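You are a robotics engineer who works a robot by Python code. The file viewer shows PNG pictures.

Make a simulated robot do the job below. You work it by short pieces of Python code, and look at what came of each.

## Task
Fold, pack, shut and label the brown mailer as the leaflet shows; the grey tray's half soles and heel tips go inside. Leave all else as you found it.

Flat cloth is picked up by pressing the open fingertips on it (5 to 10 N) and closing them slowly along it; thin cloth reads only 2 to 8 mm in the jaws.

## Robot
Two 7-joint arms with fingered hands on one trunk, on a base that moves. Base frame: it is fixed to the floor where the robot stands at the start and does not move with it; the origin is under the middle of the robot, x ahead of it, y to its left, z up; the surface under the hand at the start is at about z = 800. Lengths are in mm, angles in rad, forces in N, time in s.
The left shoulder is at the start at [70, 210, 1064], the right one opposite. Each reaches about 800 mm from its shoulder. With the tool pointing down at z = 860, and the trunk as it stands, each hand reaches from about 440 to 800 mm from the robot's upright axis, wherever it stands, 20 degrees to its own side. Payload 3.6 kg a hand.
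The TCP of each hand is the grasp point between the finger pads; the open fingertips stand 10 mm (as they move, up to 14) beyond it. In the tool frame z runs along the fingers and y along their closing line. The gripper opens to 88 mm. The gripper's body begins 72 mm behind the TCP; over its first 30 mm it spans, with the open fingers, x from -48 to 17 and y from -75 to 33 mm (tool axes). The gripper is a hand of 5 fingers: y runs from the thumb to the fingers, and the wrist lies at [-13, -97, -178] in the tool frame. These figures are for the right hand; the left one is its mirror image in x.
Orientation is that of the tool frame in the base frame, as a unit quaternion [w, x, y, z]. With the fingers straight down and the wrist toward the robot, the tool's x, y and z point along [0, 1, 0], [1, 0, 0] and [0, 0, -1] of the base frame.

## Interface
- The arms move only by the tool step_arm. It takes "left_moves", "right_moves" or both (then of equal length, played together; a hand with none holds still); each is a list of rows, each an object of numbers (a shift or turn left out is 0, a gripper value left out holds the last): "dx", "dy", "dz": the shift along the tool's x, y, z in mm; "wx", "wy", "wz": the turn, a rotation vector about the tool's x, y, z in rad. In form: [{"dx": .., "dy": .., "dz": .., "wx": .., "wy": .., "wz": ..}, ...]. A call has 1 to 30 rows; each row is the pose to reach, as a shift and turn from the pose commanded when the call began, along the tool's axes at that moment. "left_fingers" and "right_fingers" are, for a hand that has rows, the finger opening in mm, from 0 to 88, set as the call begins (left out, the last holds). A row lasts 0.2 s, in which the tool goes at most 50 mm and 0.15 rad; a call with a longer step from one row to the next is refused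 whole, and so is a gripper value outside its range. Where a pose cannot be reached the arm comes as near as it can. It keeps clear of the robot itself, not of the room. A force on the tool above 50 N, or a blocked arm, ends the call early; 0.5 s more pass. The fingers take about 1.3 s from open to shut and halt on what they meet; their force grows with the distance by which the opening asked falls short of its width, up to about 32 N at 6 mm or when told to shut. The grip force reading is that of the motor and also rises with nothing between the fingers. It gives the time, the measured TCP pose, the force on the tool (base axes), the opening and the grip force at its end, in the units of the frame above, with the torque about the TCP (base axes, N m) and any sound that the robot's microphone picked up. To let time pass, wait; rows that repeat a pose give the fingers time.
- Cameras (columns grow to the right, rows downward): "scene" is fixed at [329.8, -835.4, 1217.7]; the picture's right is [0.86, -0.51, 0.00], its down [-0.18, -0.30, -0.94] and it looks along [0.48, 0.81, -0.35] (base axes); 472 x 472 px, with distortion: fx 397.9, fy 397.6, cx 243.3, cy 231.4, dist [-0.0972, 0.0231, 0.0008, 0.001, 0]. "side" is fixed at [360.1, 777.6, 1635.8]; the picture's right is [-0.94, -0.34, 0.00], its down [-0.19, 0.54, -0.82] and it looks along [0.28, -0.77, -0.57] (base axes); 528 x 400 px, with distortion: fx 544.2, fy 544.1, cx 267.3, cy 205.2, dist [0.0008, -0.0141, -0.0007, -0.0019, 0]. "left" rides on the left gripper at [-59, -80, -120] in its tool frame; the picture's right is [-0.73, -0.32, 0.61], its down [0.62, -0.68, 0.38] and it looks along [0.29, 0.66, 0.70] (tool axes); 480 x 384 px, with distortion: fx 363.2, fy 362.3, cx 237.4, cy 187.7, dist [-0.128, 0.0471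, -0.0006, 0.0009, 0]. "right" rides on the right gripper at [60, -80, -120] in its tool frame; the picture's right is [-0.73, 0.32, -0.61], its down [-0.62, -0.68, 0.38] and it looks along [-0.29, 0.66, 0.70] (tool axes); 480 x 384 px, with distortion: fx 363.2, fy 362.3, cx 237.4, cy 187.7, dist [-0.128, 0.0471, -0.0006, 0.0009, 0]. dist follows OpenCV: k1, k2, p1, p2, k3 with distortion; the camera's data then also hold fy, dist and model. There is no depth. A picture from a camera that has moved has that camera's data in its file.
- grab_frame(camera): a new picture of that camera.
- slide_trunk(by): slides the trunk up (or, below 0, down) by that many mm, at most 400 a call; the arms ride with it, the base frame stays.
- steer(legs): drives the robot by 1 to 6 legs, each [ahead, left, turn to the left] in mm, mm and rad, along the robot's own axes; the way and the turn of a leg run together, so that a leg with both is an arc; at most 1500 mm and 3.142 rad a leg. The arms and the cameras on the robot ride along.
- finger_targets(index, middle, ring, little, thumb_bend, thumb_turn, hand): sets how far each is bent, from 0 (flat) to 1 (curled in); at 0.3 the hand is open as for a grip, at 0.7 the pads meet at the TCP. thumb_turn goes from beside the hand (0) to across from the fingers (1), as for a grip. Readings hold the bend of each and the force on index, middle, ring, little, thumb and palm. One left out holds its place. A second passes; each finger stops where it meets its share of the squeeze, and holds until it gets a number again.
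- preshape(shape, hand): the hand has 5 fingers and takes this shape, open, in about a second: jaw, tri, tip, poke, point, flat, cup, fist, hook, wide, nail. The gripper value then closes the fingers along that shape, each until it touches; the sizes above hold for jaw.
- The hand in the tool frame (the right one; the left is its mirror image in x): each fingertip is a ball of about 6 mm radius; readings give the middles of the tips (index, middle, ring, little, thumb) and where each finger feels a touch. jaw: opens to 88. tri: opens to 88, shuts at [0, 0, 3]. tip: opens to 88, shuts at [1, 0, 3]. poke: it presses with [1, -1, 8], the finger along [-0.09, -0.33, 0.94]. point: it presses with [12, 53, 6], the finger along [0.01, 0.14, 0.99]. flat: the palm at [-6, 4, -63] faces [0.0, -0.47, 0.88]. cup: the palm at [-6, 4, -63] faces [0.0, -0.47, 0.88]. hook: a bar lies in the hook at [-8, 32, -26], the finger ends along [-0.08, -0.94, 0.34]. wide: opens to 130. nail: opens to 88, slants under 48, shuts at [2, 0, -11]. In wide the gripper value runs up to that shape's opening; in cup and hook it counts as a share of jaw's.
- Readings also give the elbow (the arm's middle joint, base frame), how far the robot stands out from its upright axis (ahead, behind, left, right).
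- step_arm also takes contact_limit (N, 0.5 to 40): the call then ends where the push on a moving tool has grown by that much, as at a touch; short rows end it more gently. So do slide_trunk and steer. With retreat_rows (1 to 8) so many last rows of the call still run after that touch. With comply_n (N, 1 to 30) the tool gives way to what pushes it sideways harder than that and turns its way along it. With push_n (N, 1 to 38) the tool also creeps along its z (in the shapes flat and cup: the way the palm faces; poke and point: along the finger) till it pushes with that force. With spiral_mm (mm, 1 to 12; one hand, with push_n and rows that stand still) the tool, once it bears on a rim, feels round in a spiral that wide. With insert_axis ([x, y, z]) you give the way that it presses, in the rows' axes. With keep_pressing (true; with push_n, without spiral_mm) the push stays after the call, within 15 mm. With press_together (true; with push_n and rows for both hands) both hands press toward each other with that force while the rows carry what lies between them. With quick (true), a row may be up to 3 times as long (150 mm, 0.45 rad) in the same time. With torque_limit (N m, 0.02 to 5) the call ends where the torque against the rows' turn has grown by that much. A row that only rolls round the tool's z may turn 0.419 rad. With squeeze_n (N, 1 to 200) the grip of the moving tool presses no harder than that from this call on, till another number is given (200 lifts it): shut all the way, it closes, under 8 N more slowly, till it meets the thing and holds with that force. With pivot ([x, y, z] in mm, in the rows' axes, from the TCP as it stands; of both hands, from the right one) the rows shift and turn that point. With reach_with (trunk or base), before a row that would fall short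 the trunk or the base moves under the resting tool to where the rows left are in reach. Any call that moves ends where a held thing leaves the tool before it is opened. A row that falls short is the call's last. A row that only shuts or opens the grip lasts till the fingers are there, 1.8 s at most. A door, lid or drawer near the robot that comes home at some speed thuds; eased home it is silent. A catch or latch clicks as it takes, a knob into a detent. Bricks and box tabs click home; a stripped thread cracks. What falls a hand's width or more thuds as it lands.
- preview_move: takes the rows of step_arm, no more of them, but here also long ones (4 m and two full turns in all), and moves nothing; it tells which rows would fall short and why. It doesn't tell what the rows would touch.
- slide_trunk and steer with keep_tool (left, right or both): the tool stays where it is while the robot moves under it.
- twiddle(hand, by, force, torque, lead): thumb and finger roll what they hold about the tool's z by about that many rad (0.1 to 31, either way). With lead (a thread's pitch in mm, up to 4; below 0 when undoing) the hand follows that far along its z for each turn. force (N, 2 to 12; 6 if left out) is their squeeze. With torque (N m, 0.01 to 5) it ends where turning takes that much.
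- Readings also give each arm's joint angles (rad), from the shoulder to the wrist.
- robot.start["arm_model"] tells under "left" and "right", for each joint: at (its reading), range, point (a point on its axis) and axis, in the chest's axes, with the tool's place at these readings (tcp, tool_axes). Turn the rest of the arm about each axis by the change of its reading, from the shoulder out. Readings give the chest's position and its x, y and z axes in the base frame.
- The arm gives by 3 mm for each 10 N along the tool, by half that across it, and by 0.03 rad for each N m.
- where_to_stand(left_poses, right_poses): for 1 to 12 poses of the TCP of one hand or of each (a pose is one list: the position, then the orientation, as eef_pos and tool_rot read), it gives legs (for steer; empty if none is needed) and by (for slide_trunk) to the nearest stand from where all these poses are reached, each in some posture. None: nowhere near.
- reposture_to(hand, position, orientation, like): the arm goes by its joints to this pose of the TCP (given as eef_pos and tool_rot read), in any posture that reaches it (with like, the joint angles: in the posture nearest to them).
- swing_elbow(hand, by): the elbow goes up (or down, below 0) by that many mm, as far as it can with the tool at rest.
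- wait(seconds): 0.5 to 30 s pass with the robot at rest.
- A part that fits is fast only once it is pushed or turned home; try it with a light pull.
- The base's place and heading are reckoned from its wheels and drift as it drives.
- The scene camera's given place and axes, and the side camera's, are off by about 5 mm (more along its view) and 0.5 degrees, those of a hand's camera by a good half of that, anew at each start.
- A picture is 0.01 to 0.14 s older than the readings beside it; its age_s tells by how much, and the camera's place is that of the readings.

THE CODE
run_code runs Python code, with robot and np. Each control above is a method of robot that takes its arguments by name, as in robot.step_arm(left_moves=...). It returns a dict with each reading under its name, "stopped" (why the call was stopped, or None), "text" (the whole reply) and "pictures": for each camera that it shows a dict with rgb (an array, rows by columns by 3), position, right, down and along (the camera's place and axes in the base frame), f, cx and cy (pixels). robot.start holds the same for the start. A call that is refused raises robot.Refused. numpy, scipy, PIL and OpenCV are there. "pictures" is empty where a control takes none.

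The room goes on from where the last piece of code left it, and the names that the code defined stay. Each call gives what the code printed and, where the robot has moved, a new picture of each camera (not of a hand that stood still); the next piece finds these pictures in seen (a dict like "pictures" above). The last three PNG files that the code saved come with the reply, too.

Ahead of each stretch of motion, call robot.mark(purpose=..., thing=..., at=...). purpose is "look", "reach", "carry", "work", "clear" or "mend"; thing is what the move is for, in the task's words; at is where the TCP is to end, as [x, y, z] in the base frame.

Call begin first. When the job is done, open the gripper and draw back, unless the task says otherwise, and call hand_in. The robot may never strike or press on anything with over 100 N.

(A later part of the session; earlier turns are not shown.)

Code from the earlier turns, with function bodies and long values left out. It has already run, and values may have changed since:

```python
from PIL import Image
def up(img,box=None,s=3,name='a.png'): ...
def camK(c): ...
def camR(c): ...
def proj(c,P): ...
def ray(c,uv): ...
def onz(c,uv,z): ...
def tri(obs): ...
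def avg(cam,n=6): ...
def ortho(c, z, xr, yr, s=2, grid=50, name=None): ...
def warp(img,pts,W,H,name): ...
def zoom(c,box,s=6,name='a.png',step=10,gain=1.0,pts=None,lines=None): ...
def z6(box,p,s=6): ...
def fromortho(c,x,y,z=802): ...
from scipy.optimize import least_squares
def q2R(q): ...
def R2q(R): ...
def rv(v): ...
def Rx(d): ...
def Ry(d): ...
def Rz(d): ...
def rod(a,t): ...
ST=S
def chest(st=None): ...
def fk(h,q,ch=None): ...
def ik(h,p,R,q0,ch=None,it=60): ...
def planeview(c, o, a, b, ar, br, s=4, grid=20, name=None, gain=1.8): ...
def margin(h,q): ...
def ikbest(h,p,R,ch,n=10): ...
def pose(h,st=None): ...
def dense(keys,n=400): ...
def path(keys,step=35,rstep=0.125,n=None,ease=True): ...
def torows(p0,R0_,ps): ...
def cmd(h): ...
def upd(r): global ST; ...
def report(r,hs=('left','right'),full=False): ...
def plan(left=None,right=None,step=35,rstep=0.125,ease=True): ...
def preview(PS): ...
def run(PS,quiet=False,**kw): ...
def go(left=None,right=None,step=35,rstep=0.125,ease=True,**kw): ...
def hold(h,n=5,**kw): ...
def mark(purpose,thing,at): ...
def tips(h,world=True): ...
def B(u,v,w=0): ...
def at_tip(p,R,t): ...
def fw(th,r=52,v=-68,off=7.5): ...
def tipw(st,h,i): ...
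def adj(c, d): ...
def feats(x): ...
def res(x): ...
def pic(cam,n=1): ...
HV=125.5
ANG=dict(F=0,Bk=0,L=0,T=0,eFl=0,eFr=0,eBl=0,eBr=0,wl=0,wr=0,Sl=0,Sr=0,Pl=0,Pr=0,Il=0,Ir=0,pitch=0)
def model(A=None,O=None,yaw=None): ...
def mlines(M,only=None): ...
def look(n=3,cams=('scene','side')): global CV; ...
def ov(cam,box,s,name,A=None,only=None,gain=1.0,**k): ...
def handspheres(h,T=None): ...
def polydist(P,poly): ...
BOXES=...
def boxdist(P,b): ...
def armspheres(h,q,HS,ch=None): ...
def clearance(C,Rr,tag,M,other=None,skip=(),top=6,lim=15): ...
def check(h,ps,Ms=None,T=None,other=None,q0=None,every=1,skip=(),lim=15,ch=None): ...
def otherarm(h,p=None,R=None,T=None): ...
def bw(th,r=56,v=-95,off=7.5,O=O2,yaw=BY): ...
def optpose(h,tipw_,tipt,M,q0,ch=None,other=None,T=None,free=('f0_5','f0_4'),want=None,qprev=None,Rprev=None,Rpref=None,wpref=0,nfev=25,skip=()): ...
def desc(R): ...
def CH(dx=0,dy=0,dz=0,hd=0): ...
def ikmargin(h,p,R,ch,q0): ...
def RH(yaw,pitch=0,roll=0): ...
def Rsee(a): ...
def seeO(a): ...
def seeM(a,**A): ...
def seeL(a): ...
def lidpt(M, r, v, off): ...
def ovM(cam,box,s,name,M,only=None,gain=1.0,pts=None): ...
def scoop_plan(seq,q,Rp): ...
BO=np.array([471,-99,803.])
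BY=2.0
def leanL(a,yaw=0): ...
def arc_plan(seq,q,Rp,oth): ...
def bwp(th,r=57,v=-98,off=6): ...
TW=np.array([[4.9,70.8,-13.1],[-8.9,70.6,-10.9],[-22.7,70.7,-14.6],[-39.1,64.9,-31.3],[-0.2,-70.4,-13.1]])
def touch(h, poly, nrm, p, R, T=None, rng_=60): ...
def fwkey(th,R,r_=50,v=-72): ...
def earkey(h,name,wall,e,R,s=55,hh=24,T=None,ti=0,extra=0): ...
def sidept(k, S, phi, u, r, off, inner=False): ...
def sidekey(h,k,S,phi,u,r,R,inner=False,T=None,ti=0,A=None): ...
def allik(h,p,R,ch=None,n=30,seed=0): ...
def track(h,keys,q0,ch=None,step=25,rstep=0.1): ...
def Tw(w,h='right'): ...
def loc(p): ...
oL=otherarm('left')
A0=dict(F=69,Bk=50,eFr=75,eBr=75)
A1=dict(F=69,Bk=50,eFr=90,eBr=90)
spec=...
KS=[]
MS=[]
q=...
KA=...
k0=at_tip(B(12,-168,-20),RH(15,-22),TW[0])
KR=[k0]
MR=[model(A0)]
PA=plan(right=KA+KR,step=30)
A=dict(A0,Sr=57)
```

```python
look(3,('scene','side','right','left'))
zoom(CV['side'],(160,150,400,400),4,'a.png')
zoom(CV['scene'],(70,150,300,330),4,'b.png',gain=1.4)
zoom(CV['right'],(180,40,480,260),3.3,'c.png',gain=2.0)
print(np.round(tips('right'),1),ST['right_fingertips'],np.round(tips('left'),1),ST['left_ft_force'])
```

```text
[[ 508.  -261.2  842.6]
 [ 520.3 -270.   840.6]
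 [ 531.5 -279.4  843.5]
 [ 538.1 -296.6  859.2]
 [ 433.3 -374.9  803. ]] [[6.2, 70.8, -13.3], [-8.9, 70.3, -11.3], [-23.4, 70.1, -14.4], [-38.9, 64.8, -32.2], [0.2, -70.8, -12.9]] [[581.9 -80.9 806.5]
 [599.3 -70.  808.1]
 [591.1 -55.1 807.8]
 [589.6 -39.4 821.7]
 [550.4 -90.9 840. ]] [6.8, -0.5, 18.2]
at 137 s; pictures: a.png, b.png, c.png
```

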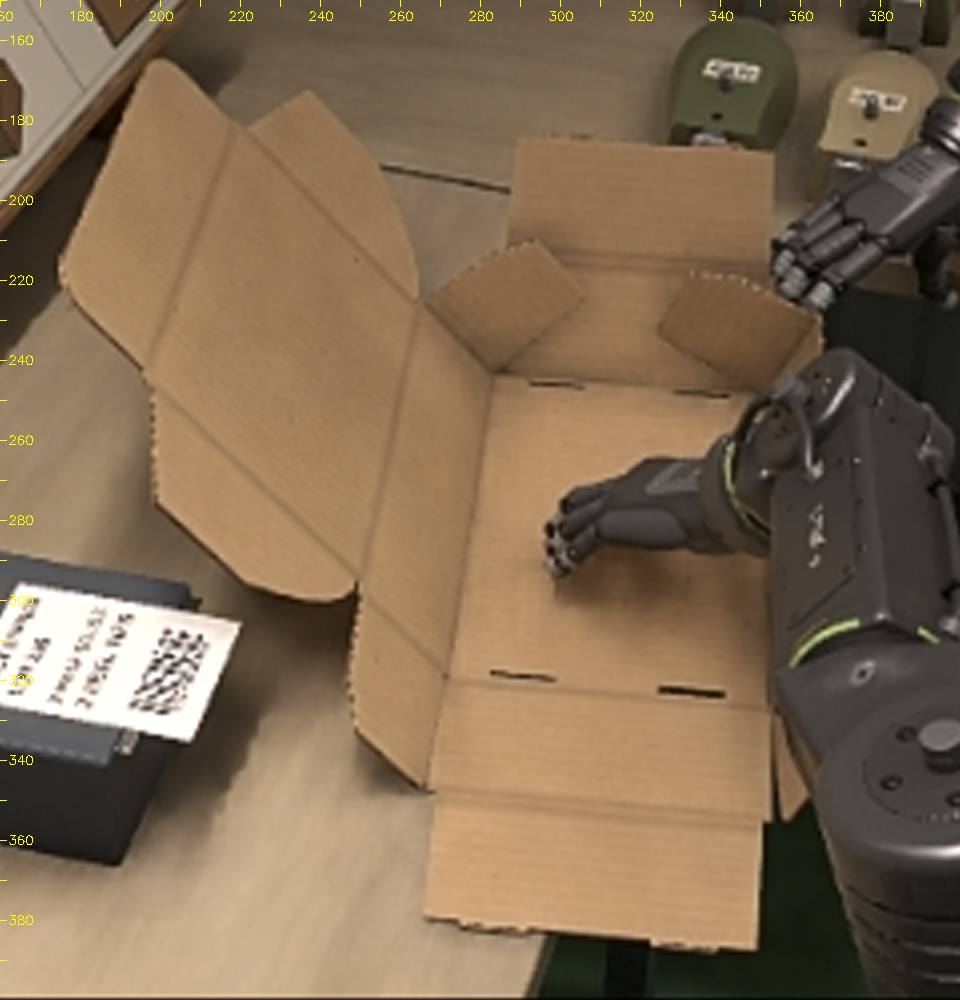

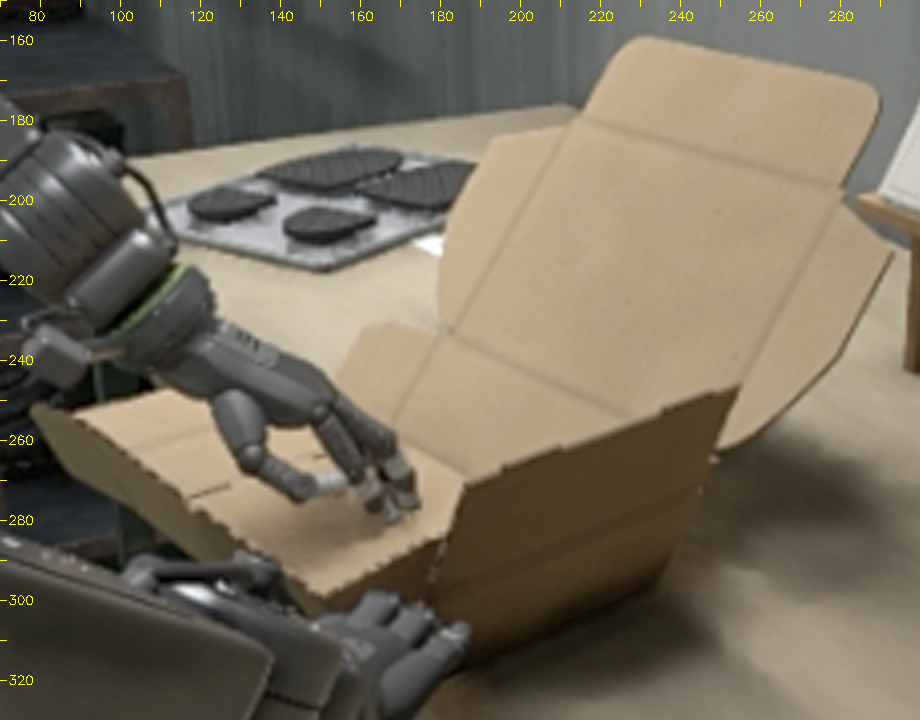

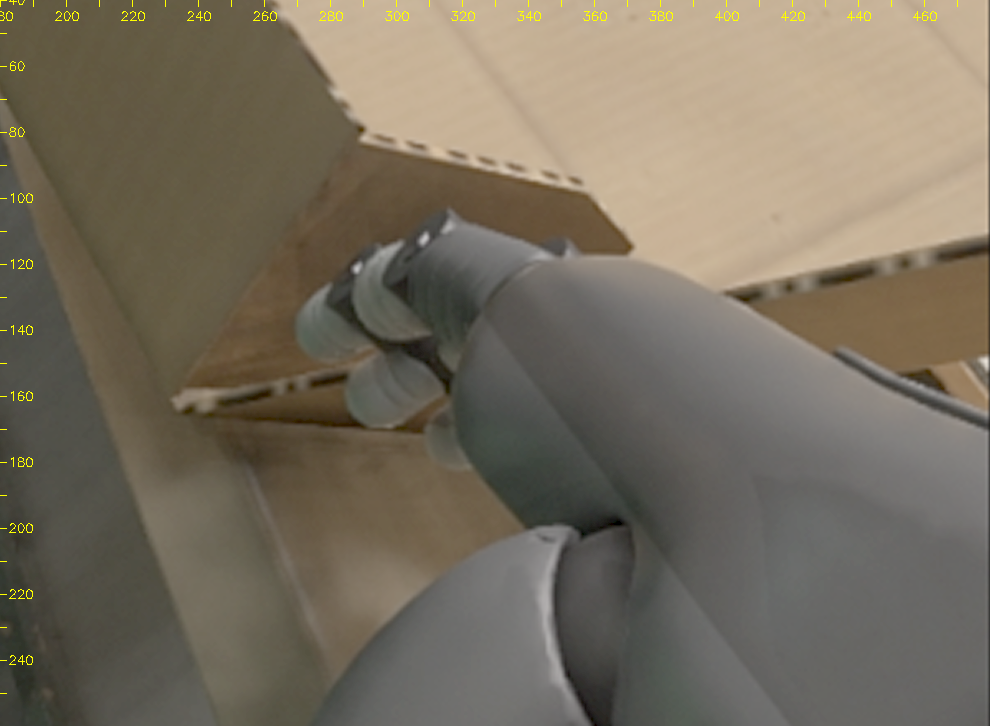

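```python
def model2(x):
    A={k:v for k,v in x.items() if k in ANG}; O=np.array([x.get('x',BO[0]),x.get('y',BO[1]),x.get('z',BO[2])]); yw=x.get('yaw',BY)
    M=model(A,O,yw); ro=x.get('roll',0)
    if ro:
        piv=O+Rz(yw)@np.array([0,HV if ro<0 else -HV,0]); Rr_=Rz(yw)@Rx(ro)@Rz(-yw)
        M={k:piv+(P-piv)@Rr_.T for k,P in M.items()}
    return M
def fitbox(obs,free,x0={},prior=0.01):
    base=dict(ANG,x=BO[0],y=BO[1],z=BO[2],yaw=BY,roll=0); base.update(x0)
    def f(v):
        x=dict(base); x.update(zip(free,v)); M=model2(x); r=[]
        for cam,pn,i,px in obs:
            P=M[pn].mean(0) if i is None else M[pn][i]
            r+=list((proj(CV[cam],P[None])[0]-px)*(0.35 if cam in('left','right') else 1))
        return np.r_[r,prior*(v-np.array([base[k] for k in free]))]
    s=least_squares(f,[base[k] for k in free],loss='soft_l1'); x=dict(base); x.update(zip(free,s.x))
    print({k:round(float(x[k]),1) for k in free}); print(np.round(s.fun[:2*len(obs)].reshape(-1,2),1).tolist()); return x
def Z(box,s): return lambda a,b:np.array([box[0]+a/s,box[1]+b/s])
a=Z((160,150),4); b=Z((70,150),4); c=Z((180,40),3.3)
obs=[('side','slot0l',None,a(692,692)),('side','slot1l',None,a(522,677)),('side','slot0r',None,a(702,394)),('side','slot1r',None,a(556,385)),
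('side','Il',1,a(757,948)),('side','Il',2,a(426,916)),('side','Ir',1,a(773,150)),('side','Ir',2,a(517,140)),('side','base',2,a(494,373)),
('side','eBr',2,a(539,239)),('side','eBr',1,a(587,291)),('side','eFr',2,a(690,271)),('side','eFr',1,a(656,330)),('side','wr',5,a(309,90)),('side','L',2,a(240,124)),('side','eBl',1,a(424,790)),
('scene','Ir',1,b(467,484)),('scene','Ir',2,b(739,385)),('scene','F',2,b(320,598)),('scene','L',1,b(578,118)),('scene','L',2,b(843,190)),('scene','Bk',1,b(447,330)),
('right','F',2,c(360,130)),('right','eFr',2,c(633,247)),('right','eFr',3,c(585,184)),('right','base',3,c(174,402))]
X=fitbox(obs,['x','y','yaw','roll','F','Bk','L','eFr','eBr','Sr','Pr','wr'],dict(A0,yaw=14,Sr=50,roll=-0.5))
M=model2(X)
ovM('side',(160,150,400,400),4,'a.png',M); ovM('scene',(70,150,300,330),4,'b.png',M,gain=1.4); ovM('right',(180,40,480,260),3.3,'c.png',M,gain=2)
```

```text
{'x': 492.2, 'y': -120.5, 'yaw': 13.0, 'roll': 0.0, 'F': 67.3, 'Bk': 49.6, 'L': 1.7, 'eFr': 78.5, 'eBr': 72.2, 'Sr': 61.4, 'Pr': 5.9, 'wr': 10.6}
[[-0.0, -0.6], [0.3, -0.5], [-0.3, 0.2], [0.2, -0.3], [0.1, -0.1], [-0.8, -0.3], [0.4, 0.2], [-0.0, -1.4], [0.1, -0.1], [-1.0, -0.3], [0.3, 0.8], [1.0, -0.3], [-0.1, 0.2], [-0.9, -0.2], [0.2, -1.3], [0.8, -0.5], [-0.1, -0.4], [0.7, -0.8], [0.2, -0.1], [-1.3, -0.6], [0.6, 0.1], [-0.7, 0.6], [1.0, -1.2], [0.9, -1.9], [1.4, -1.0], [1.6, -0.6]]
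at 137 s; pictures: a.png, b.png, c.png
```

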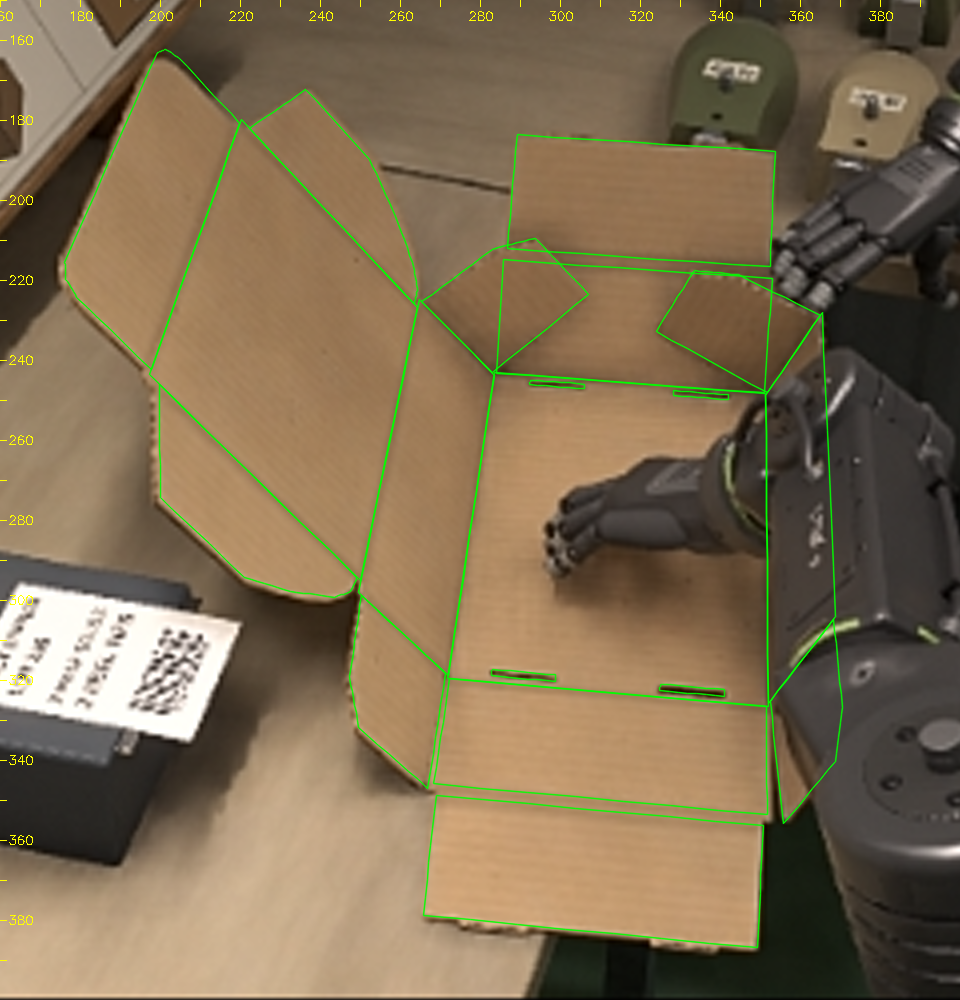

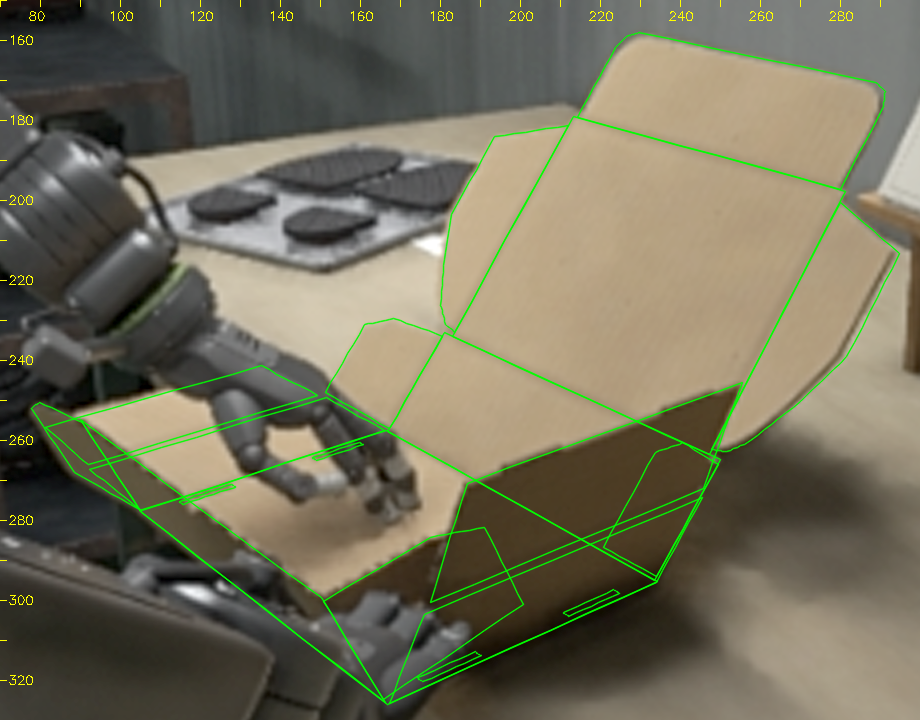

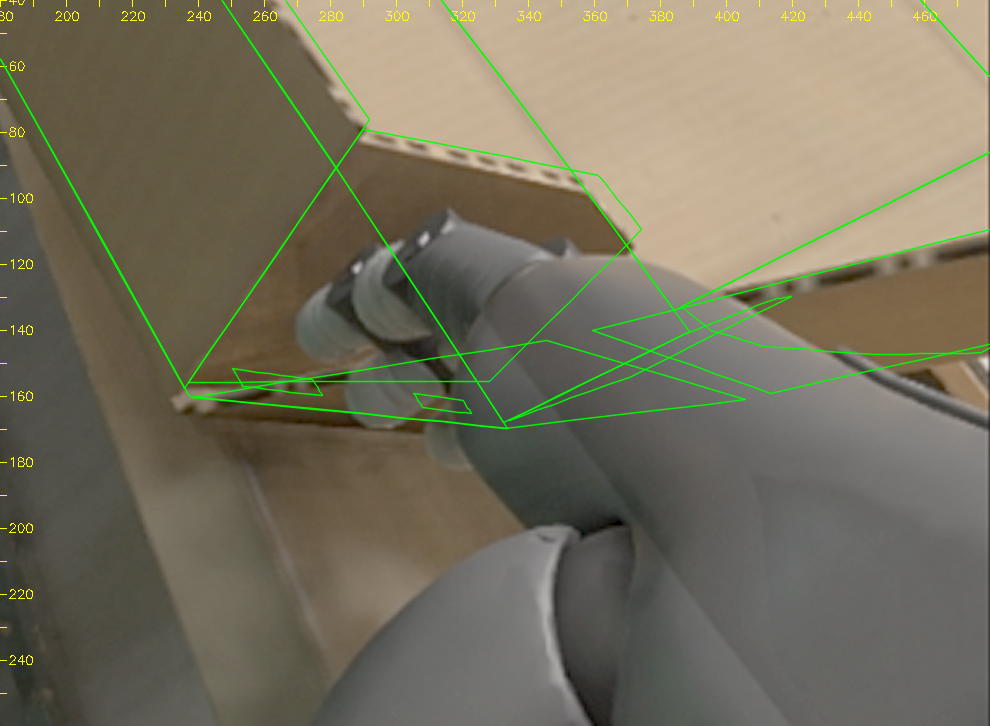

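```python
BO=np.array([X['x'],X['y'],803.]); BY=X['yaw']
ANG.update({k:X[k] for k in ('F','Bk','L','eFr','eBr','Sr','wr')}); ANG['Pr']=2
def RB(y,p=0,r=0): return RH(y+BY,p,r)
print(np.round([loc(t) for t in tips('right')],1), np.round([loc(t) for t in tips('left')],1), desc(pose('right')[1]))
TWn=np.array(ST['right_fingertips'])
KB=[at_tip(B(*p),R,TWn[1]) for p,R in (((-5,-154,37.5),RB(56,-12)),((-2,-155.5,38),RB(72,-7)),((6,-155.5,40),RB(87,-4)),((42,-154,44),RB(88,-6)))]
PB=plan(right=KB,step=18,rstep=0.11)
for p,R in PB['right']: print(np.round([loc(p+R@t) for t in TWn[[0,1,2,4]]]).tolist())
check('right',PB['right'],model(),TWn,otherarm('left'),lim=25,skip=('base',))
A1=dict(eFr=90,eBr=90)
spec=[(72,0,56,53,RB(86,-24),0,{},55),(88,0,62,57,RB(85,-32),0,A1,55),(90,6,68,16,RB(85,-41),1,A1,55),(90,20,72,26,RB(85,-45),1,A1,55),(90,32,74,33,RB(85,-45),1,A1,55)]
KS=[];MS=[]
q=check('right',[KB[-1]],model(),TWn,lim=0)
for S_,phi,u,r_,R,inn,A,w in spec:
    T=Tw(w); k,tg,M=sidekey('right','r',S_,phi,u,r_,R,inn,T,0,A); KS.append(k); MS.append(M)
    print(S_,phi,tg,'tip',np.round(loc(k[0]+R@T[0])),'thumb',np.round(loc(k[0]+R@T[4])),end=' ')
    q=check('right',[k],M,T,otherarm('left'),lim=30,q0=q,skip=('base',))
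kp=(B(76,-122,32),RB(88,0))
preview(plan(right=KB+KS+[kp],step=35))
```

```text
[[ -16.3 -140.7   39.6]
 [  -6.4 -152.    37.6]
 [   2.4 -163.6   40.5]
 [   5.  -181.9   56.2]
 [-114.8 -234.5   -0. ]] [[ 96.3  18.3   3.5]
 [115.7  25.    5.1]
 [111.2  41.4   4.8]
 [113.2  57.   18.7]
 [ 63.4  15.7  37. ]] yaw 54 pitch -16 roll -0
[[-15.0, -140.0, 40.0], [-5.0, -151.0, 38.0], [5.0, -162.0, 41.0], [-109.0, -239.0, 3.0]]
[[-17.0, -143.0, 40.0], [-5.0, -153.0, 38.0], [5.0, -163.0, 41.0], [-101.0, -252.0, 6.0]]
[[-17.0, -145.0, 40.0], [-5.0, -154.0, 38.0], [6.0, -163.0, 41.0], [-91.0, -263.0, 9.0]]
[[-18.0, -147.0, 39.0], [-5.0, -155.0, 37.0], [8.0, -162.0, 41.0], [-79.0, -273.0, 14.0]]
[[-17.0, -150.0, 40.0], [-3.0, -156.0, 38.0], [10.0, -162.0, 41.0], [-66.0, -281.0, 19.0]]
[[-16.0, -151.0, 40.0], [-2.0, -155.0, 38.0], [12.0, -160.0, 41.0], [-51.0, -287.0, 23.0]]
[[-15.0, -151.0, 41.0], [-0.0, -155.0, 39.0], [14.0, -158.0, 42.0], [-36.0, -291.0, 27.0]]
[[-11.0, -153.0, 42.0], [4.0, -155.0, 40.0], [18.0, -157.0, 43.0], [-18.0, -294.0, 31.0]]
[[2.0, -155.0, 44.0], [17.0, -156.0, 42.0], [31.0, -157.0, 45.0], [1.0, -296.0, 32.0]]
[[19.0, -154.0, 45.0], [34.0, -155.0, 43.0], [48.0, -156.0, 46.0], [19.0, -295.0, 31.0]]
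[[27.0, -153.0, 46.0], [42.0, -154.0, 44.0], [56.0, -155.0, 47.0], [28.0, -294.0, 31.0]]
0 [ 479. -318.  812.] ik 0/0 m0.03 j3 [(0.1, 'Sr', 'f1_5'), (6.5, 'Ir', 'f2_4'), (9.2, 'eFr', 'f0_5'), (10.0, 'F', 'f0_5'), (19.2, 'table2', 'f4_5')]
1 [ 484. -325.  813.] ik 0/0 m0.04 j3 [(1.1, 'Sr', 'f1_4'), (6.7, 'Ir', 'f2_3'), (10.8, 'table2', 'f4_5'), (12.3, 'eFr', 'f0_5'), (12.7, 'F', 'f0_5'), (17.2, 'templ', 'f4_5')]
2 [ 490. -330.  815.] ik 0/0 m0.06 j3 [(0.6, 'Sr', 'f1_4'), (5.6, 'Ir', 'f2_3'), (7.8, 'table2', 'f4_5'), (8.8, 'templ', 'f4_5'), (14.6, 'eFr', 'f0_5'), (14.9, 'F', 'f0_5')]
3 [ 496. -335.  817.] ik 0/0 m0.07 j3 [(-0.2, 'Sr', 'f1_4'), (2.1, 'templ', 'f4_5'), (4.2, 'Ir', 'f1_3'), (10.8, 'table2', 'f4_5'), (16.7, 'eFr', 'f0_5'), (17.0, 'F', 'f0_5')]
4 [ 504. -338.  819.] ik 0/0 m0.09 j3 [(-1.5, 'Sr', 'f1_4'), (2.0, 'Ir', 'f1_3'), (8.8, 'templ', 'f4_5'), (15.5, 'table2', 'f4_5'), (18.8, 'eFr', 'f0_5'), (19.2, 'F', 'f0_5')]
5 [ 512. -340.  822.] ik 0/0 m0.11 j3 [(-3.9, 'Sr', 'f1_4'), (-1.2, 'Ir', 'f1_3'), (19.5, 'eFr', 'f0_5'), (20.1, 'table2', 'f4_5'), (20.2, 'F', 'f0_5'), (24.7, 'templ', 'f4_5')]
6 [ 521. -340.  824.] ik 0/0 m0.14 j3 [(-6.2, 'Sr', 'f1_4'), (-3.9, 'Ir', 'f1_3'), (19.9, 'eFr', 'f0_5'), (21.0, 'F', 'f0_5'), (24.0, 'table2', 'f4_5')]
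7 [ 532. -340.  826.] ik 0/0 m0.16 j3 [(-8.0, 'Ir', 'f1_3'), (-7.4, 'Sr', 'f1_4'), (18.9, 'eFr', 'f2_5'), (23.3, 'F', 'f0_5')]
8 [ 548. -338.  828.] ik 0/0 m0.20 j3 [(-8.4, 'Ir', 'f1_3'), (-7.2, 'Sr', 'f1_4'), (16.8, 'eFr', 'f2_5')]
9 [ 564. -333.  828.] ik 0/0 m0.23 j3 [(-7.1, 'Sr', 'f1_4'), (-6.9, 'Ir', 'f1_3'), (12.2, 'eFr', 'f2_5')]
10 [ 572. -330.  828.] ik 0/0 m0.24 j3 [(-7.2, 'Ir', 'f1_2'), (-6.7, 'Sr', 'f2_4'), (9.9, 'eFr', 'f2_5')]
0 [ 572. -330.  828.] ik 0/0 m0.27 j6 [(-7.2, 'Ir', 'f1_2'), (-6.7, 'Sr', 'f2_4')]
72 0 f1_4 tip [  56. -156.   46.] thumb [  57. -217.   20.] 0 [ 592. -291.  841.] ik 0/0 m0.06 j6 [(-2.0, 'Ir', 'f1_3'), (0.5, 'Sr', 'f1_4'), (10.8, 'eFr', 'f0_5'), (16.8, 'table', 'f4_5'), (19.1, 'eBr', 'f3_5')]
88 0 f0_5 tip [  62. -135.   57.] thumb [  62. -192.   22.] 0 [ 592. -268.  847.] ik 0/0 m0.03 j6 [(0.3, 'Sr', 'f0_5'), (0.7, 'Ir', 'f1_4'), (4.6, 'eFr', 'f0_5'), (17.3, 'eBr', 'f2_5'), (19.5, 'table', 'f4_5')]
90 6 f0_5 tip [  68. -129.   94.] thumb [  69. -180.   51.] 0 [ 596. -258.  879.] ik 8/2 m0.03 j6 [(-4.8, 'Ir', 'f0_5'), (14.3, 'eFr', 'f0_5'), (18.2, 'Sr', 'f0_5')]
90 20 f0_5 tip [  72. -112.  101.] thumb [  73. -160.   55.] 0 [ 596. -240.  885.] ik 8/2 m0.03 j6 [(-2.9, 'Ir', 'f0_5'), (22.6, 'Sr', 'f4_5'), (25.6, 'eFr', 'f4_5')]
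90 32 f0_5 tip [ 74. -95.  97.] thumb [  75. -143.   51.] 0 [ 595. -223.  880.] ik 4/1 m0.03 j6 [(0.0, 'Ir', 'f0_5'), (8.5, 'Sr', 'f4_5'), (13.2, 'eFr', 'f4_5')]
22 rows; right hand would fall short: row 14, 15 (row 14: joint 6 at its end (1 is at the shoulder); short by 23.0 mm and 0.105 rad; another posture of the arm reaches the last pose; with reach_with the robot looks for a place from which the rows are in reach)
right fingertips at the last pose, as now bent (base frame): [[574.0, -154.0, 848.0], [589.0, -152.0, 846.0], [602.0, -148.0, 849.0], [619.0, -151.0, 867.0], [607.0, -292.0, 848.0]]
at 137 s; pictures: scene, side
```

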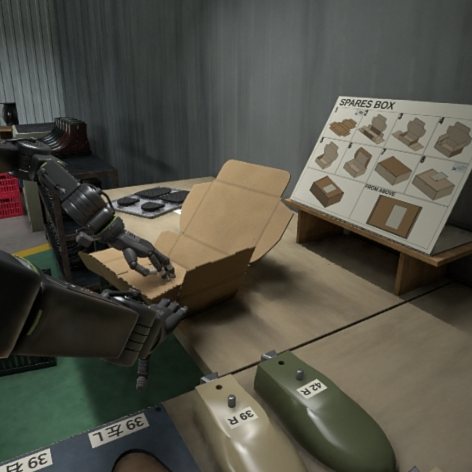

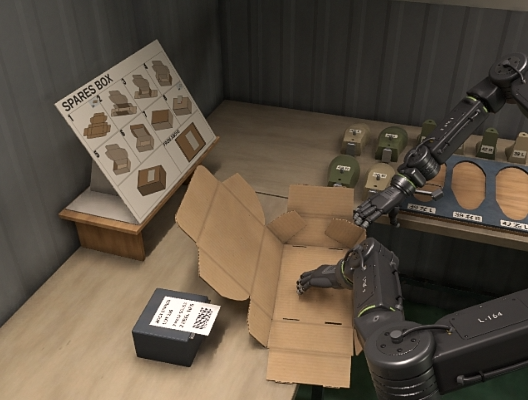

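```python
KB=[at_tip(B(*p),R,TWn[1]) for p,R in (((-5,-154,37),RB(54,-7)),((-2,-156.5,36),RB(70,-2)),((6,-158,36),RB(84,-2)),((42,-157,40),RB(82,-6)))]
PB=plan(right=KB,step=18,rstep=0.11)
check('right',PB['right'],model(),TWn,otherarm('left'),lim=18,skip=('base','eFr','F'))
spec=[(74,0,54,52,RB(77,-22),0,{},55),(88,0,58,57,RB(73,-30),0,A1,55),(90,6,62,16,RB(71,-39),1,A1,55),(90,20,66,24,RB(72,-43),1,A1,55),(90,32,68,31,RB(74,-43),1,A1,55)]
KS=[];MS=[]
for S_,phi,u,r_,R,inn,A,w in spec:
    T=Tw(w); k,tg,M=sidekey('right','r',S_,phi,u,r_,R,inn,T,0,A); KS.append(k); MS.append(M)
    print(S_,phi,tg,'tips',np.round([loc(k[0]+R@t) for t in T[[0,2,4]]]).tolist())
preview(plan(right=KB+KS+[kp],step=35))
mark('mend','brown mailer right side wall',KB[-1][0])
r=run(PB,contact_limit=8)
look(2,('scene','side','right'))
ov('side',(230,150,420,330),5,'a.png',dict(Sr=68))
ov('scene',(80,200,280,380),5,'b.png',dict(Sr=68),gain=1.4)
```

```text
0 [ 478. -318.  813.] ik 0/0 m0.03 j3 [(0.1, 'Sr', 'f1_5'), (5.9, 'Ir', 'f2_4')]
1 [ 482. -325.  817.] ik 0/0 m0.05 j3 [(0.9, 'Sr', 'f1_4'), (5.3, 'Ir', 'f2_3'), (16.1, 'table2', 'f4_5')]
2 [ 486. -330.  820.] ik 0/0 m0.05 j3 [(-0.1, 'Sr', 'f1_4'), (3.7, 'Ir', 'f2_3'), (11.7, 'templ', 'f4_5')]
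3 [ 492. -335.  822.] ik 0/0 m0.09 j3 [(-0.6, 'Sr', 'f1_4'), (2.4, 'Ir', 'f2_3'), (9.1, 'templ', 'f4_5')]
4 [ 499. -339.  824.] ik 0/0 m0.13 j3 [(-1.7, 'Sr', 'f1_4'), (1.7, 'Ir', 'f1_3'), (11.4, 'templ', 'f4_5')]
5 [ 508. -342.  825.] ik 0/0 m0.17 j3 [(-3.3, 'Sr', 'f1_4'), (-1.0, 'Ir', 'f1_3')]
6 [ 517. -343.  825.] ik 0/0 m0.22 j3 [(-4.4, 'Sr', 'f1_4'), (-3.3, 'Ir', 'f1_3')]
7 [ 527. -343.  825.] ik 0/0 m0.26 j3 [(-6.0, 'Ir', 'f1_3'), (-4.1, 'Sr', 'f1_4')]
8 [ 542. -342.  825.] ik 0/0 m0.31 j3 [(-4.9, 'Ir', 'f1_3'), (-3.0, 'Sr', 'f1_4')]
9 [ 558. -336.  825.] ik 0/0 m0.34 j3 [(-5.8, 'Ir', 'f1_3'), (-4.4, 'Sr', 'f1_4')]
10 [ 566. -333.  824.] ik 0/0 m0.36 j3 [(-6.4, 'Ir', 'f1_3'), (-5.2, 'Sr', 'f1_4')]
74 0 f1_4 tips [[54.0, -152.0, 47.0], [81.0, -159.0, 49.0], [45.0, -213.0, 23.0]]
88 0 f0_5 tips [[58.0, -135.0, 57.0], [85.0, -144.0, 59.0], [46.0, -192.0, 24.0]]
90 6 f0_5 tips [[62.0, -129.0, 94.0], [88.0, -139.0, 96.0], [50.0, -180.0, 53.0]]
90 20 f0_5 tips [[66.0, -113.0, 99.0], [92.0, -123.0, 102.0], [56.0, -162.0, 55.0]]
90 32 f0_5 tips [[68.0, -97.0, 96.0], [95.0, -106.0, 98.0], [59.0, -146.0, 51.0]]
21 rows; every row is in reach
right fingertips at the last pose, as now bent (base frame): [[574.0, -154.0, 848.0], [589.0, -152.0, 846.0], [602.0, -148.0, 849.0], [619.0, -151.0, 867.0], [607.0, -292.0, 848.0]]
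t 142.2 stopped None [] {'left_still pressing with': 18, 'left_touch': [[-3.0, 55.1, 2.5], [10.6, 69.7, 3.8], [26.7, 56.7, 3.1], None, None], 'right_touch': [None, [-13.6, 73.2, -23.0], [-19.4, 77.2, -18.5], None, None], "right joints allow a turn about the tool's z of": [0.873, -0.524]}
  right [564.5, -335.6, 825.2] F [-5.8, -7.4, 1.8] w 129.3 ff [0.0, 10.3, 1.9, 0.0, 0.1, 0.0]  err [-1.3 -2.4  0.8] 0.9deg q [1.57, 0.82, -2.02, 1.22, -0.56, 1.09, 1.44]
at 142 s; pictures: scene, right, side, a.png, b.png
```

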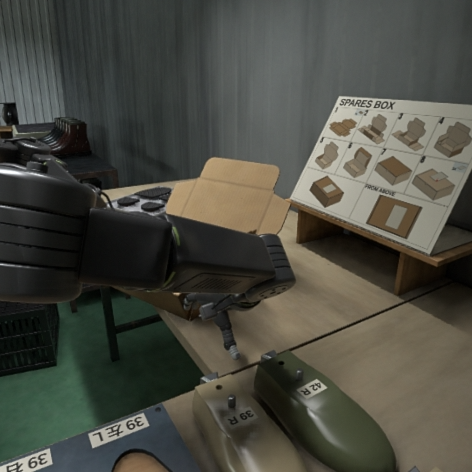

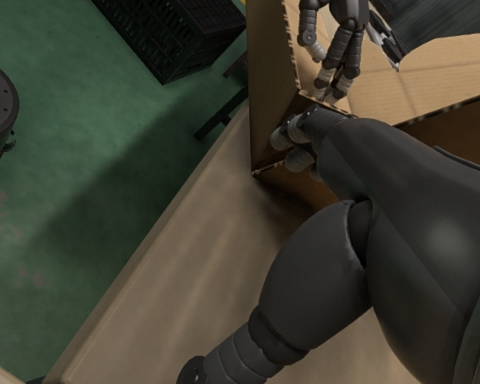

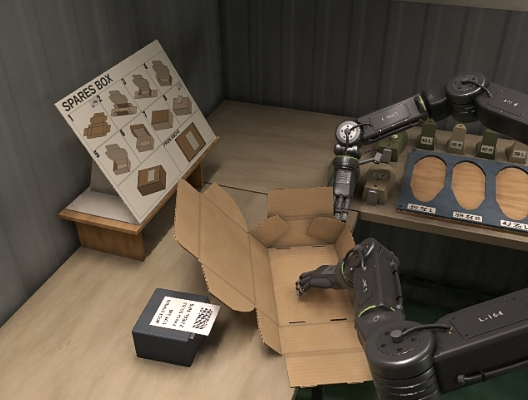

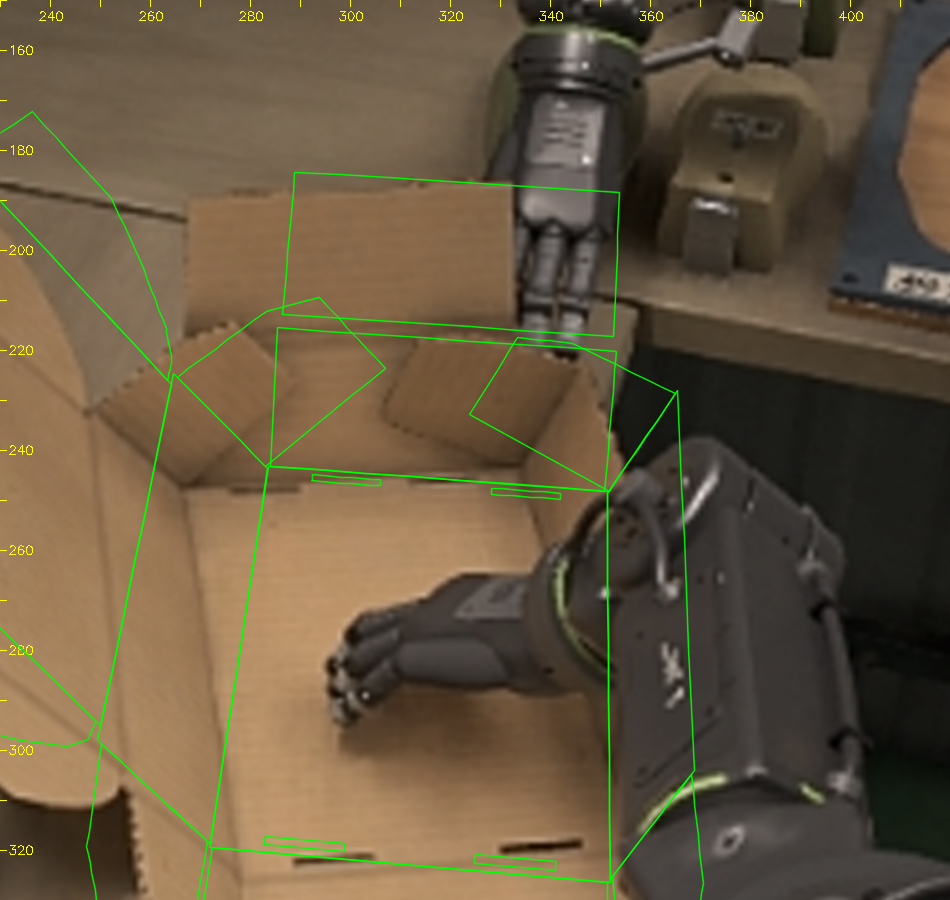

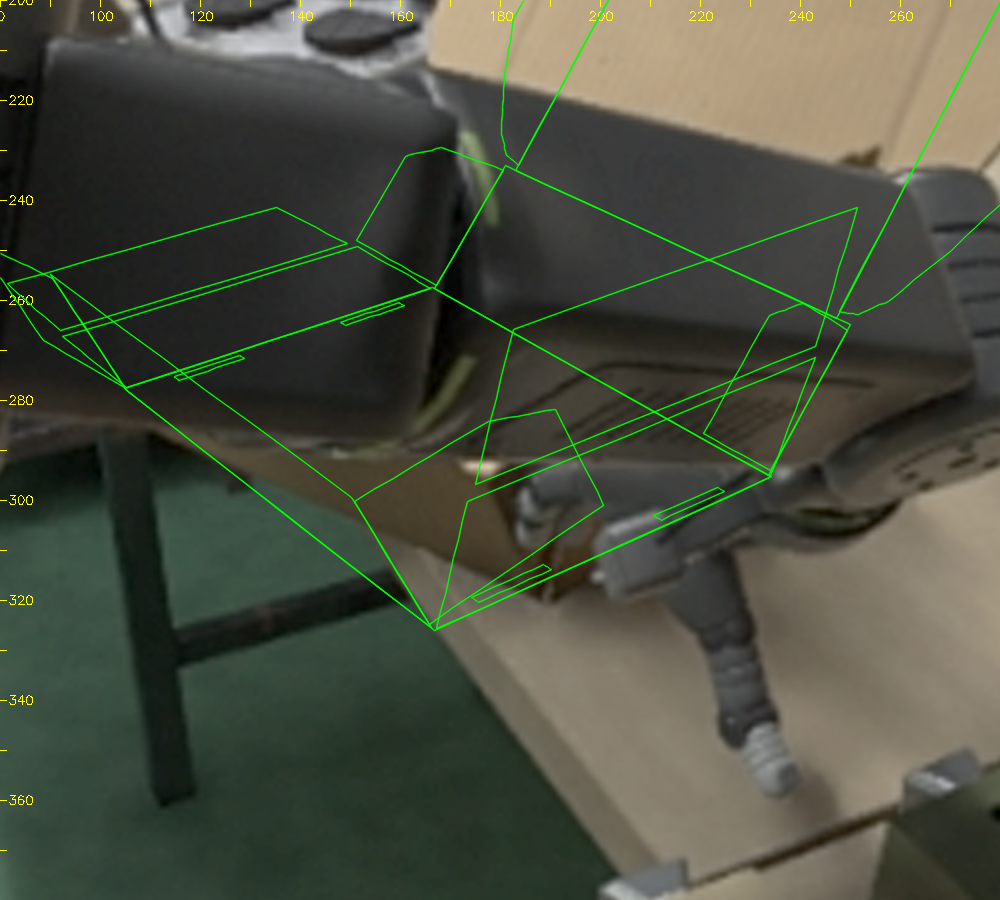

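```python
look(3,('scene','side','right','left'))
zoom(CV['side'],(160,150,400,400),4,'a.png')
zoom(CV['right'],(200,0,480,260),3.5,'c.png',gain=2.0)
Image.fromarray(CV['left']['rgb']).resize((960,768),Image.BICUBIC).save('b.png')
print(np.round(tips('right'),1),ST['right_fingertips'],np.round(tips('left'),1),ST['left_ft_force'],ST['right_ft_torque'])
```

```text
[[ 551.4 -267.7  846.4]
 [ 566.8 -267.6  842.5]
 [ 579.9 -264.7  848.6]
 [ 597.  -271.3  864.7]
 [ 571.5 -407.1  830. ]] [[6.2, 70.8, -13.3], [-9.1, 69.0, -9.5], [-22.5, 71.2, -15.3], [-38.9, 64.8, -32.2], [0.2, -70.8, -12.9]] [[584.5 -78.4 806.2]
 [599.9 -66.4 808. ]
 [593.8 -51.5 807.3]
 [590.8 -37.6 821.7]
 [552.6 -90.6 839.5]] [6.6, 4.9, 17.7] [0.18, -0.18, 0.37]
at 142 s; pictures: a.png, c.png, b.png
```

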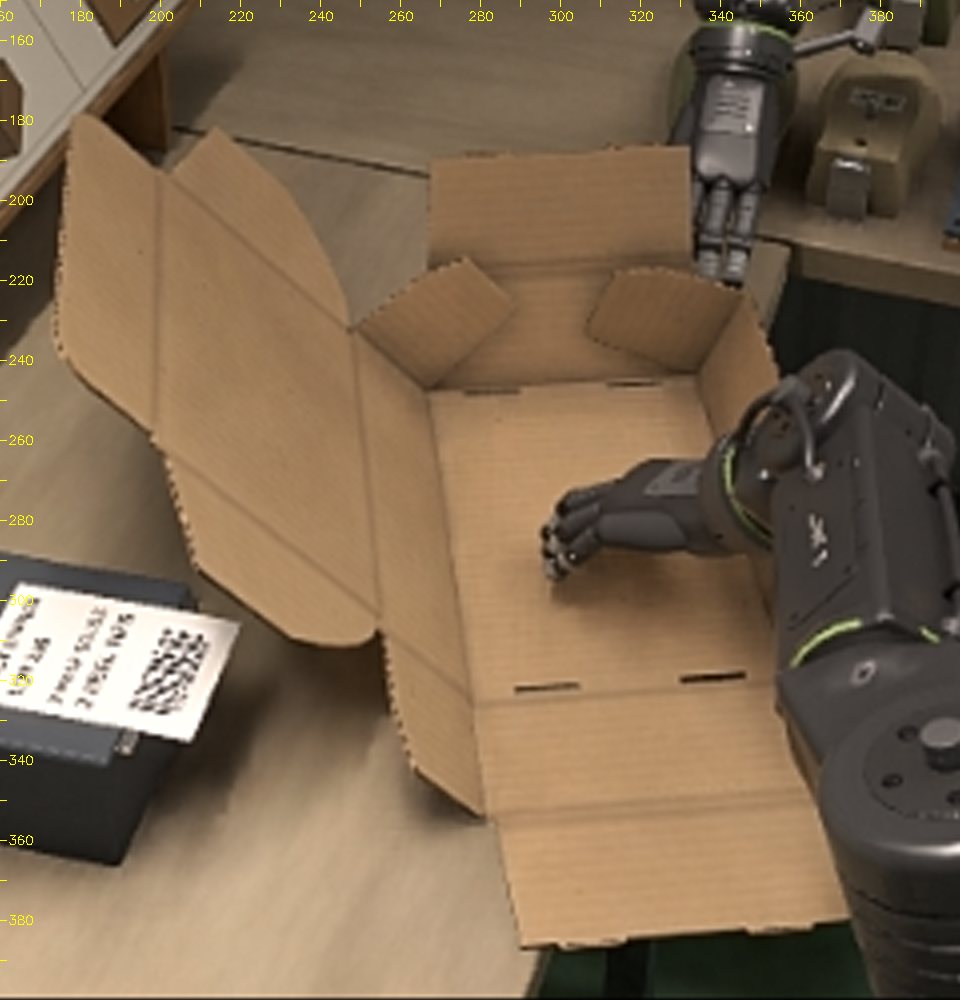

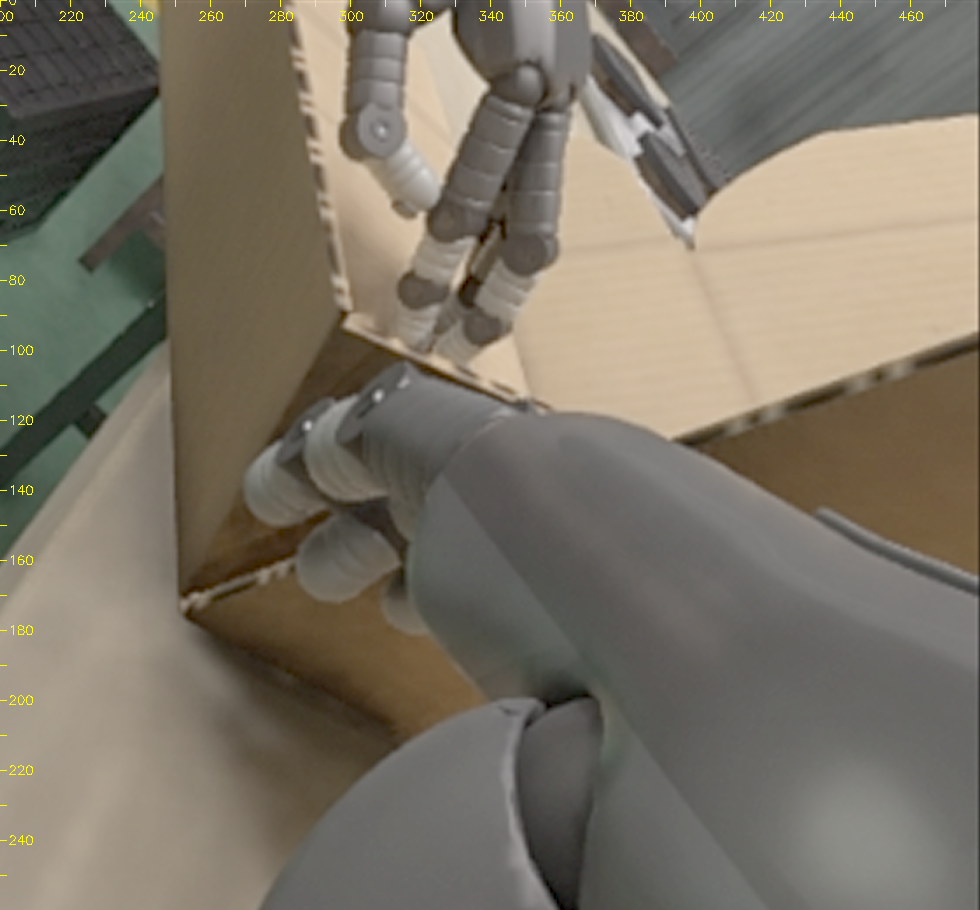

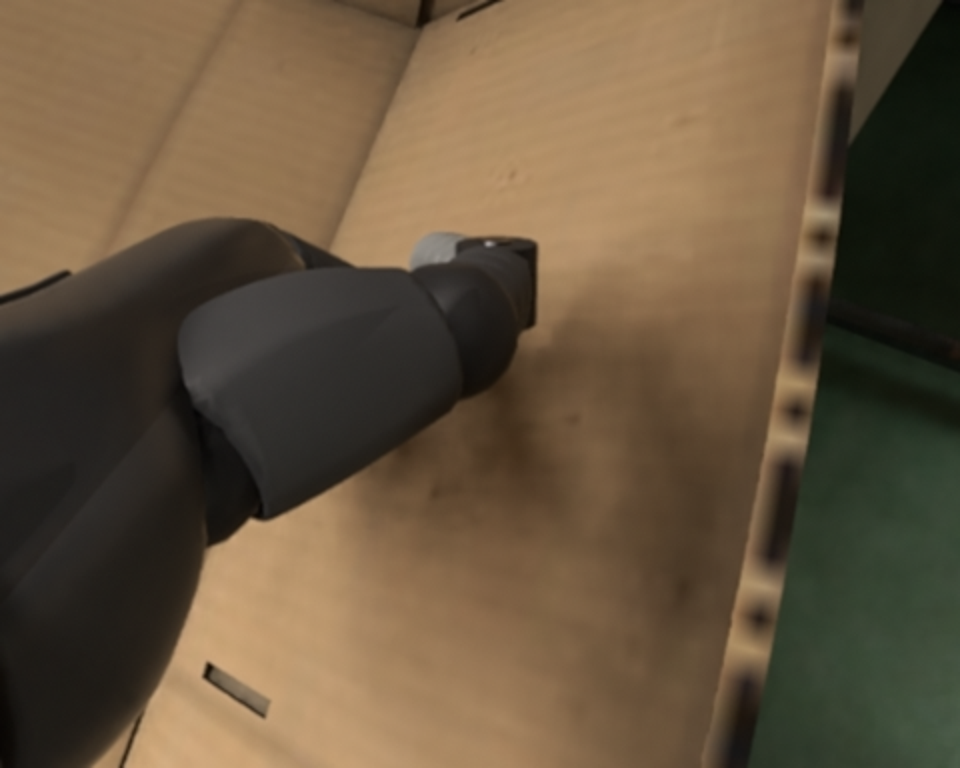

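```python
a=Z((160,150),4); c=Z((200,0),3.5)
obs=[('side','slot0l',None,a(712,678)),('side','slot1l',None,a(547,687)),('side','slot0r',None,a(632,383)),('side','slot1r',None,a(492,392)),
('side','Il',2,a(522,947)),('side','Ir',1,a(689,148)),('side','Ir',2,a(431,158)),('side','base',2,a(428,390)),('side','base',3,a(696,374)),
('side','eBr',2,a(467,258)),('side','eBr',1,a(517,305)),('side','eFr',2,a(615,272)),('side','eFr',1,a(583,333)),('side','wr',5,a(217,127)),('side','L',2,a(168,172)),('side','eBl',1,a(484,820)),('side','F',2,a(743,288)),('side','Bk',2,a(356,328)),
('right','F',2,c(345,315)),('right','base',3,c(183,604))]
X=fitbox(obs,['x','y','yaw','F','Bk','L','eFr','eBr','Sr','Pr','wr'],dict(yaw=26,Sr=65))
M=model2(X)
BO=np.array([X['x'],X['y'],803.]); BY=X['yaw']; ANG.update({k:X[k] for k in ('F','Bk','L','eFr','eBr','Sr','Pr','wr')})
ovM('side',(160,150,400,400),4,'a.png',M); ovM('right',(200,0,480,260),3.5,'c.png',M,gain=2)
print(np.round([loc(t) for t in tips('right')],1), np.round([loc(t) for t in tips('left')],1), desc(pose('right')[1]))
print({k:np.round(M[k]).tolist() for k in ('base','wl','eBl','Il')})
```

```text
{'x': 510.4, 'y': -132.1, 'yaw': 25.3, 'F': 68.6, 'Bk': 51.0, 'L': -0.0, 'eFr': 82.7, 'eBr': 77.1, 'Sr': 65.2, 'Pr': 16.3, 'wr': 12.6}
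[[0.4, -0.2], [-0.0, 0.6], [0.8, 0.5], [0.1, 0.4], [-0.3, -0.2], [0.1, -0.5], [-0.2, 0.5], [-0.1, 0.2], [-0.0, 0.1], [-0.2, -0.6], [0.5, 0.3], [0.5, -0.6], [-0.1, 0.5], [-0.2, -0.4], [-0.9, -1.6], [0.9, -0.5], [0.9, -0.1], [-1.0, -0.8], [1.6, -0.5], [1.1, -0.2]]
[[ -20.9 -140.1   43.4]
 [  -7.  -146.5   39.5]
 [   6.2 -149.6   45.6]
 [  18.8 -162.8   61.7]
 [ -62.3 -274.7   27. ]] [[ 89.9  16.9   3.2]
 [109.   21.1   5. ]
 [109.8  37.3   4.3]
 [113.   51.1  18.7]
 [ 55.9  19.6  36.5]] yaw 96 pitch -7 roll -0
{'base': [[457.0, -19.0, 803.0], [605.0, 51.0, 803.0], [712.0, -176.0, 803.0], [564.0, -246.0, 803.0]], 'wl': [[651.0, 61.0, 860.0], [647.0, 73.0, 862.0], [647.0, 87.0, 869.0], [655.0, 113.0, 891.0], [664.0, 135.0, 914.0], [698.0, 151.0, 959.0], [736.0, 102.0, 976.0]], 'eBl': [[607.0, 50.0, 805.0], [574.0, 119.0, 805.0], [603.0, 132.0, 844.0], [620.0, 115.0, 853.0], [644.0, 68.0, 856.0]], 'Il': [[427.0, 52.0, 803.0], [399.0, 116.0, 803.0], [537.0, 181.0, 803.0], [569.0, 119.0, 803.0]]}
at 142 s; pictures: a.png, c.png
```

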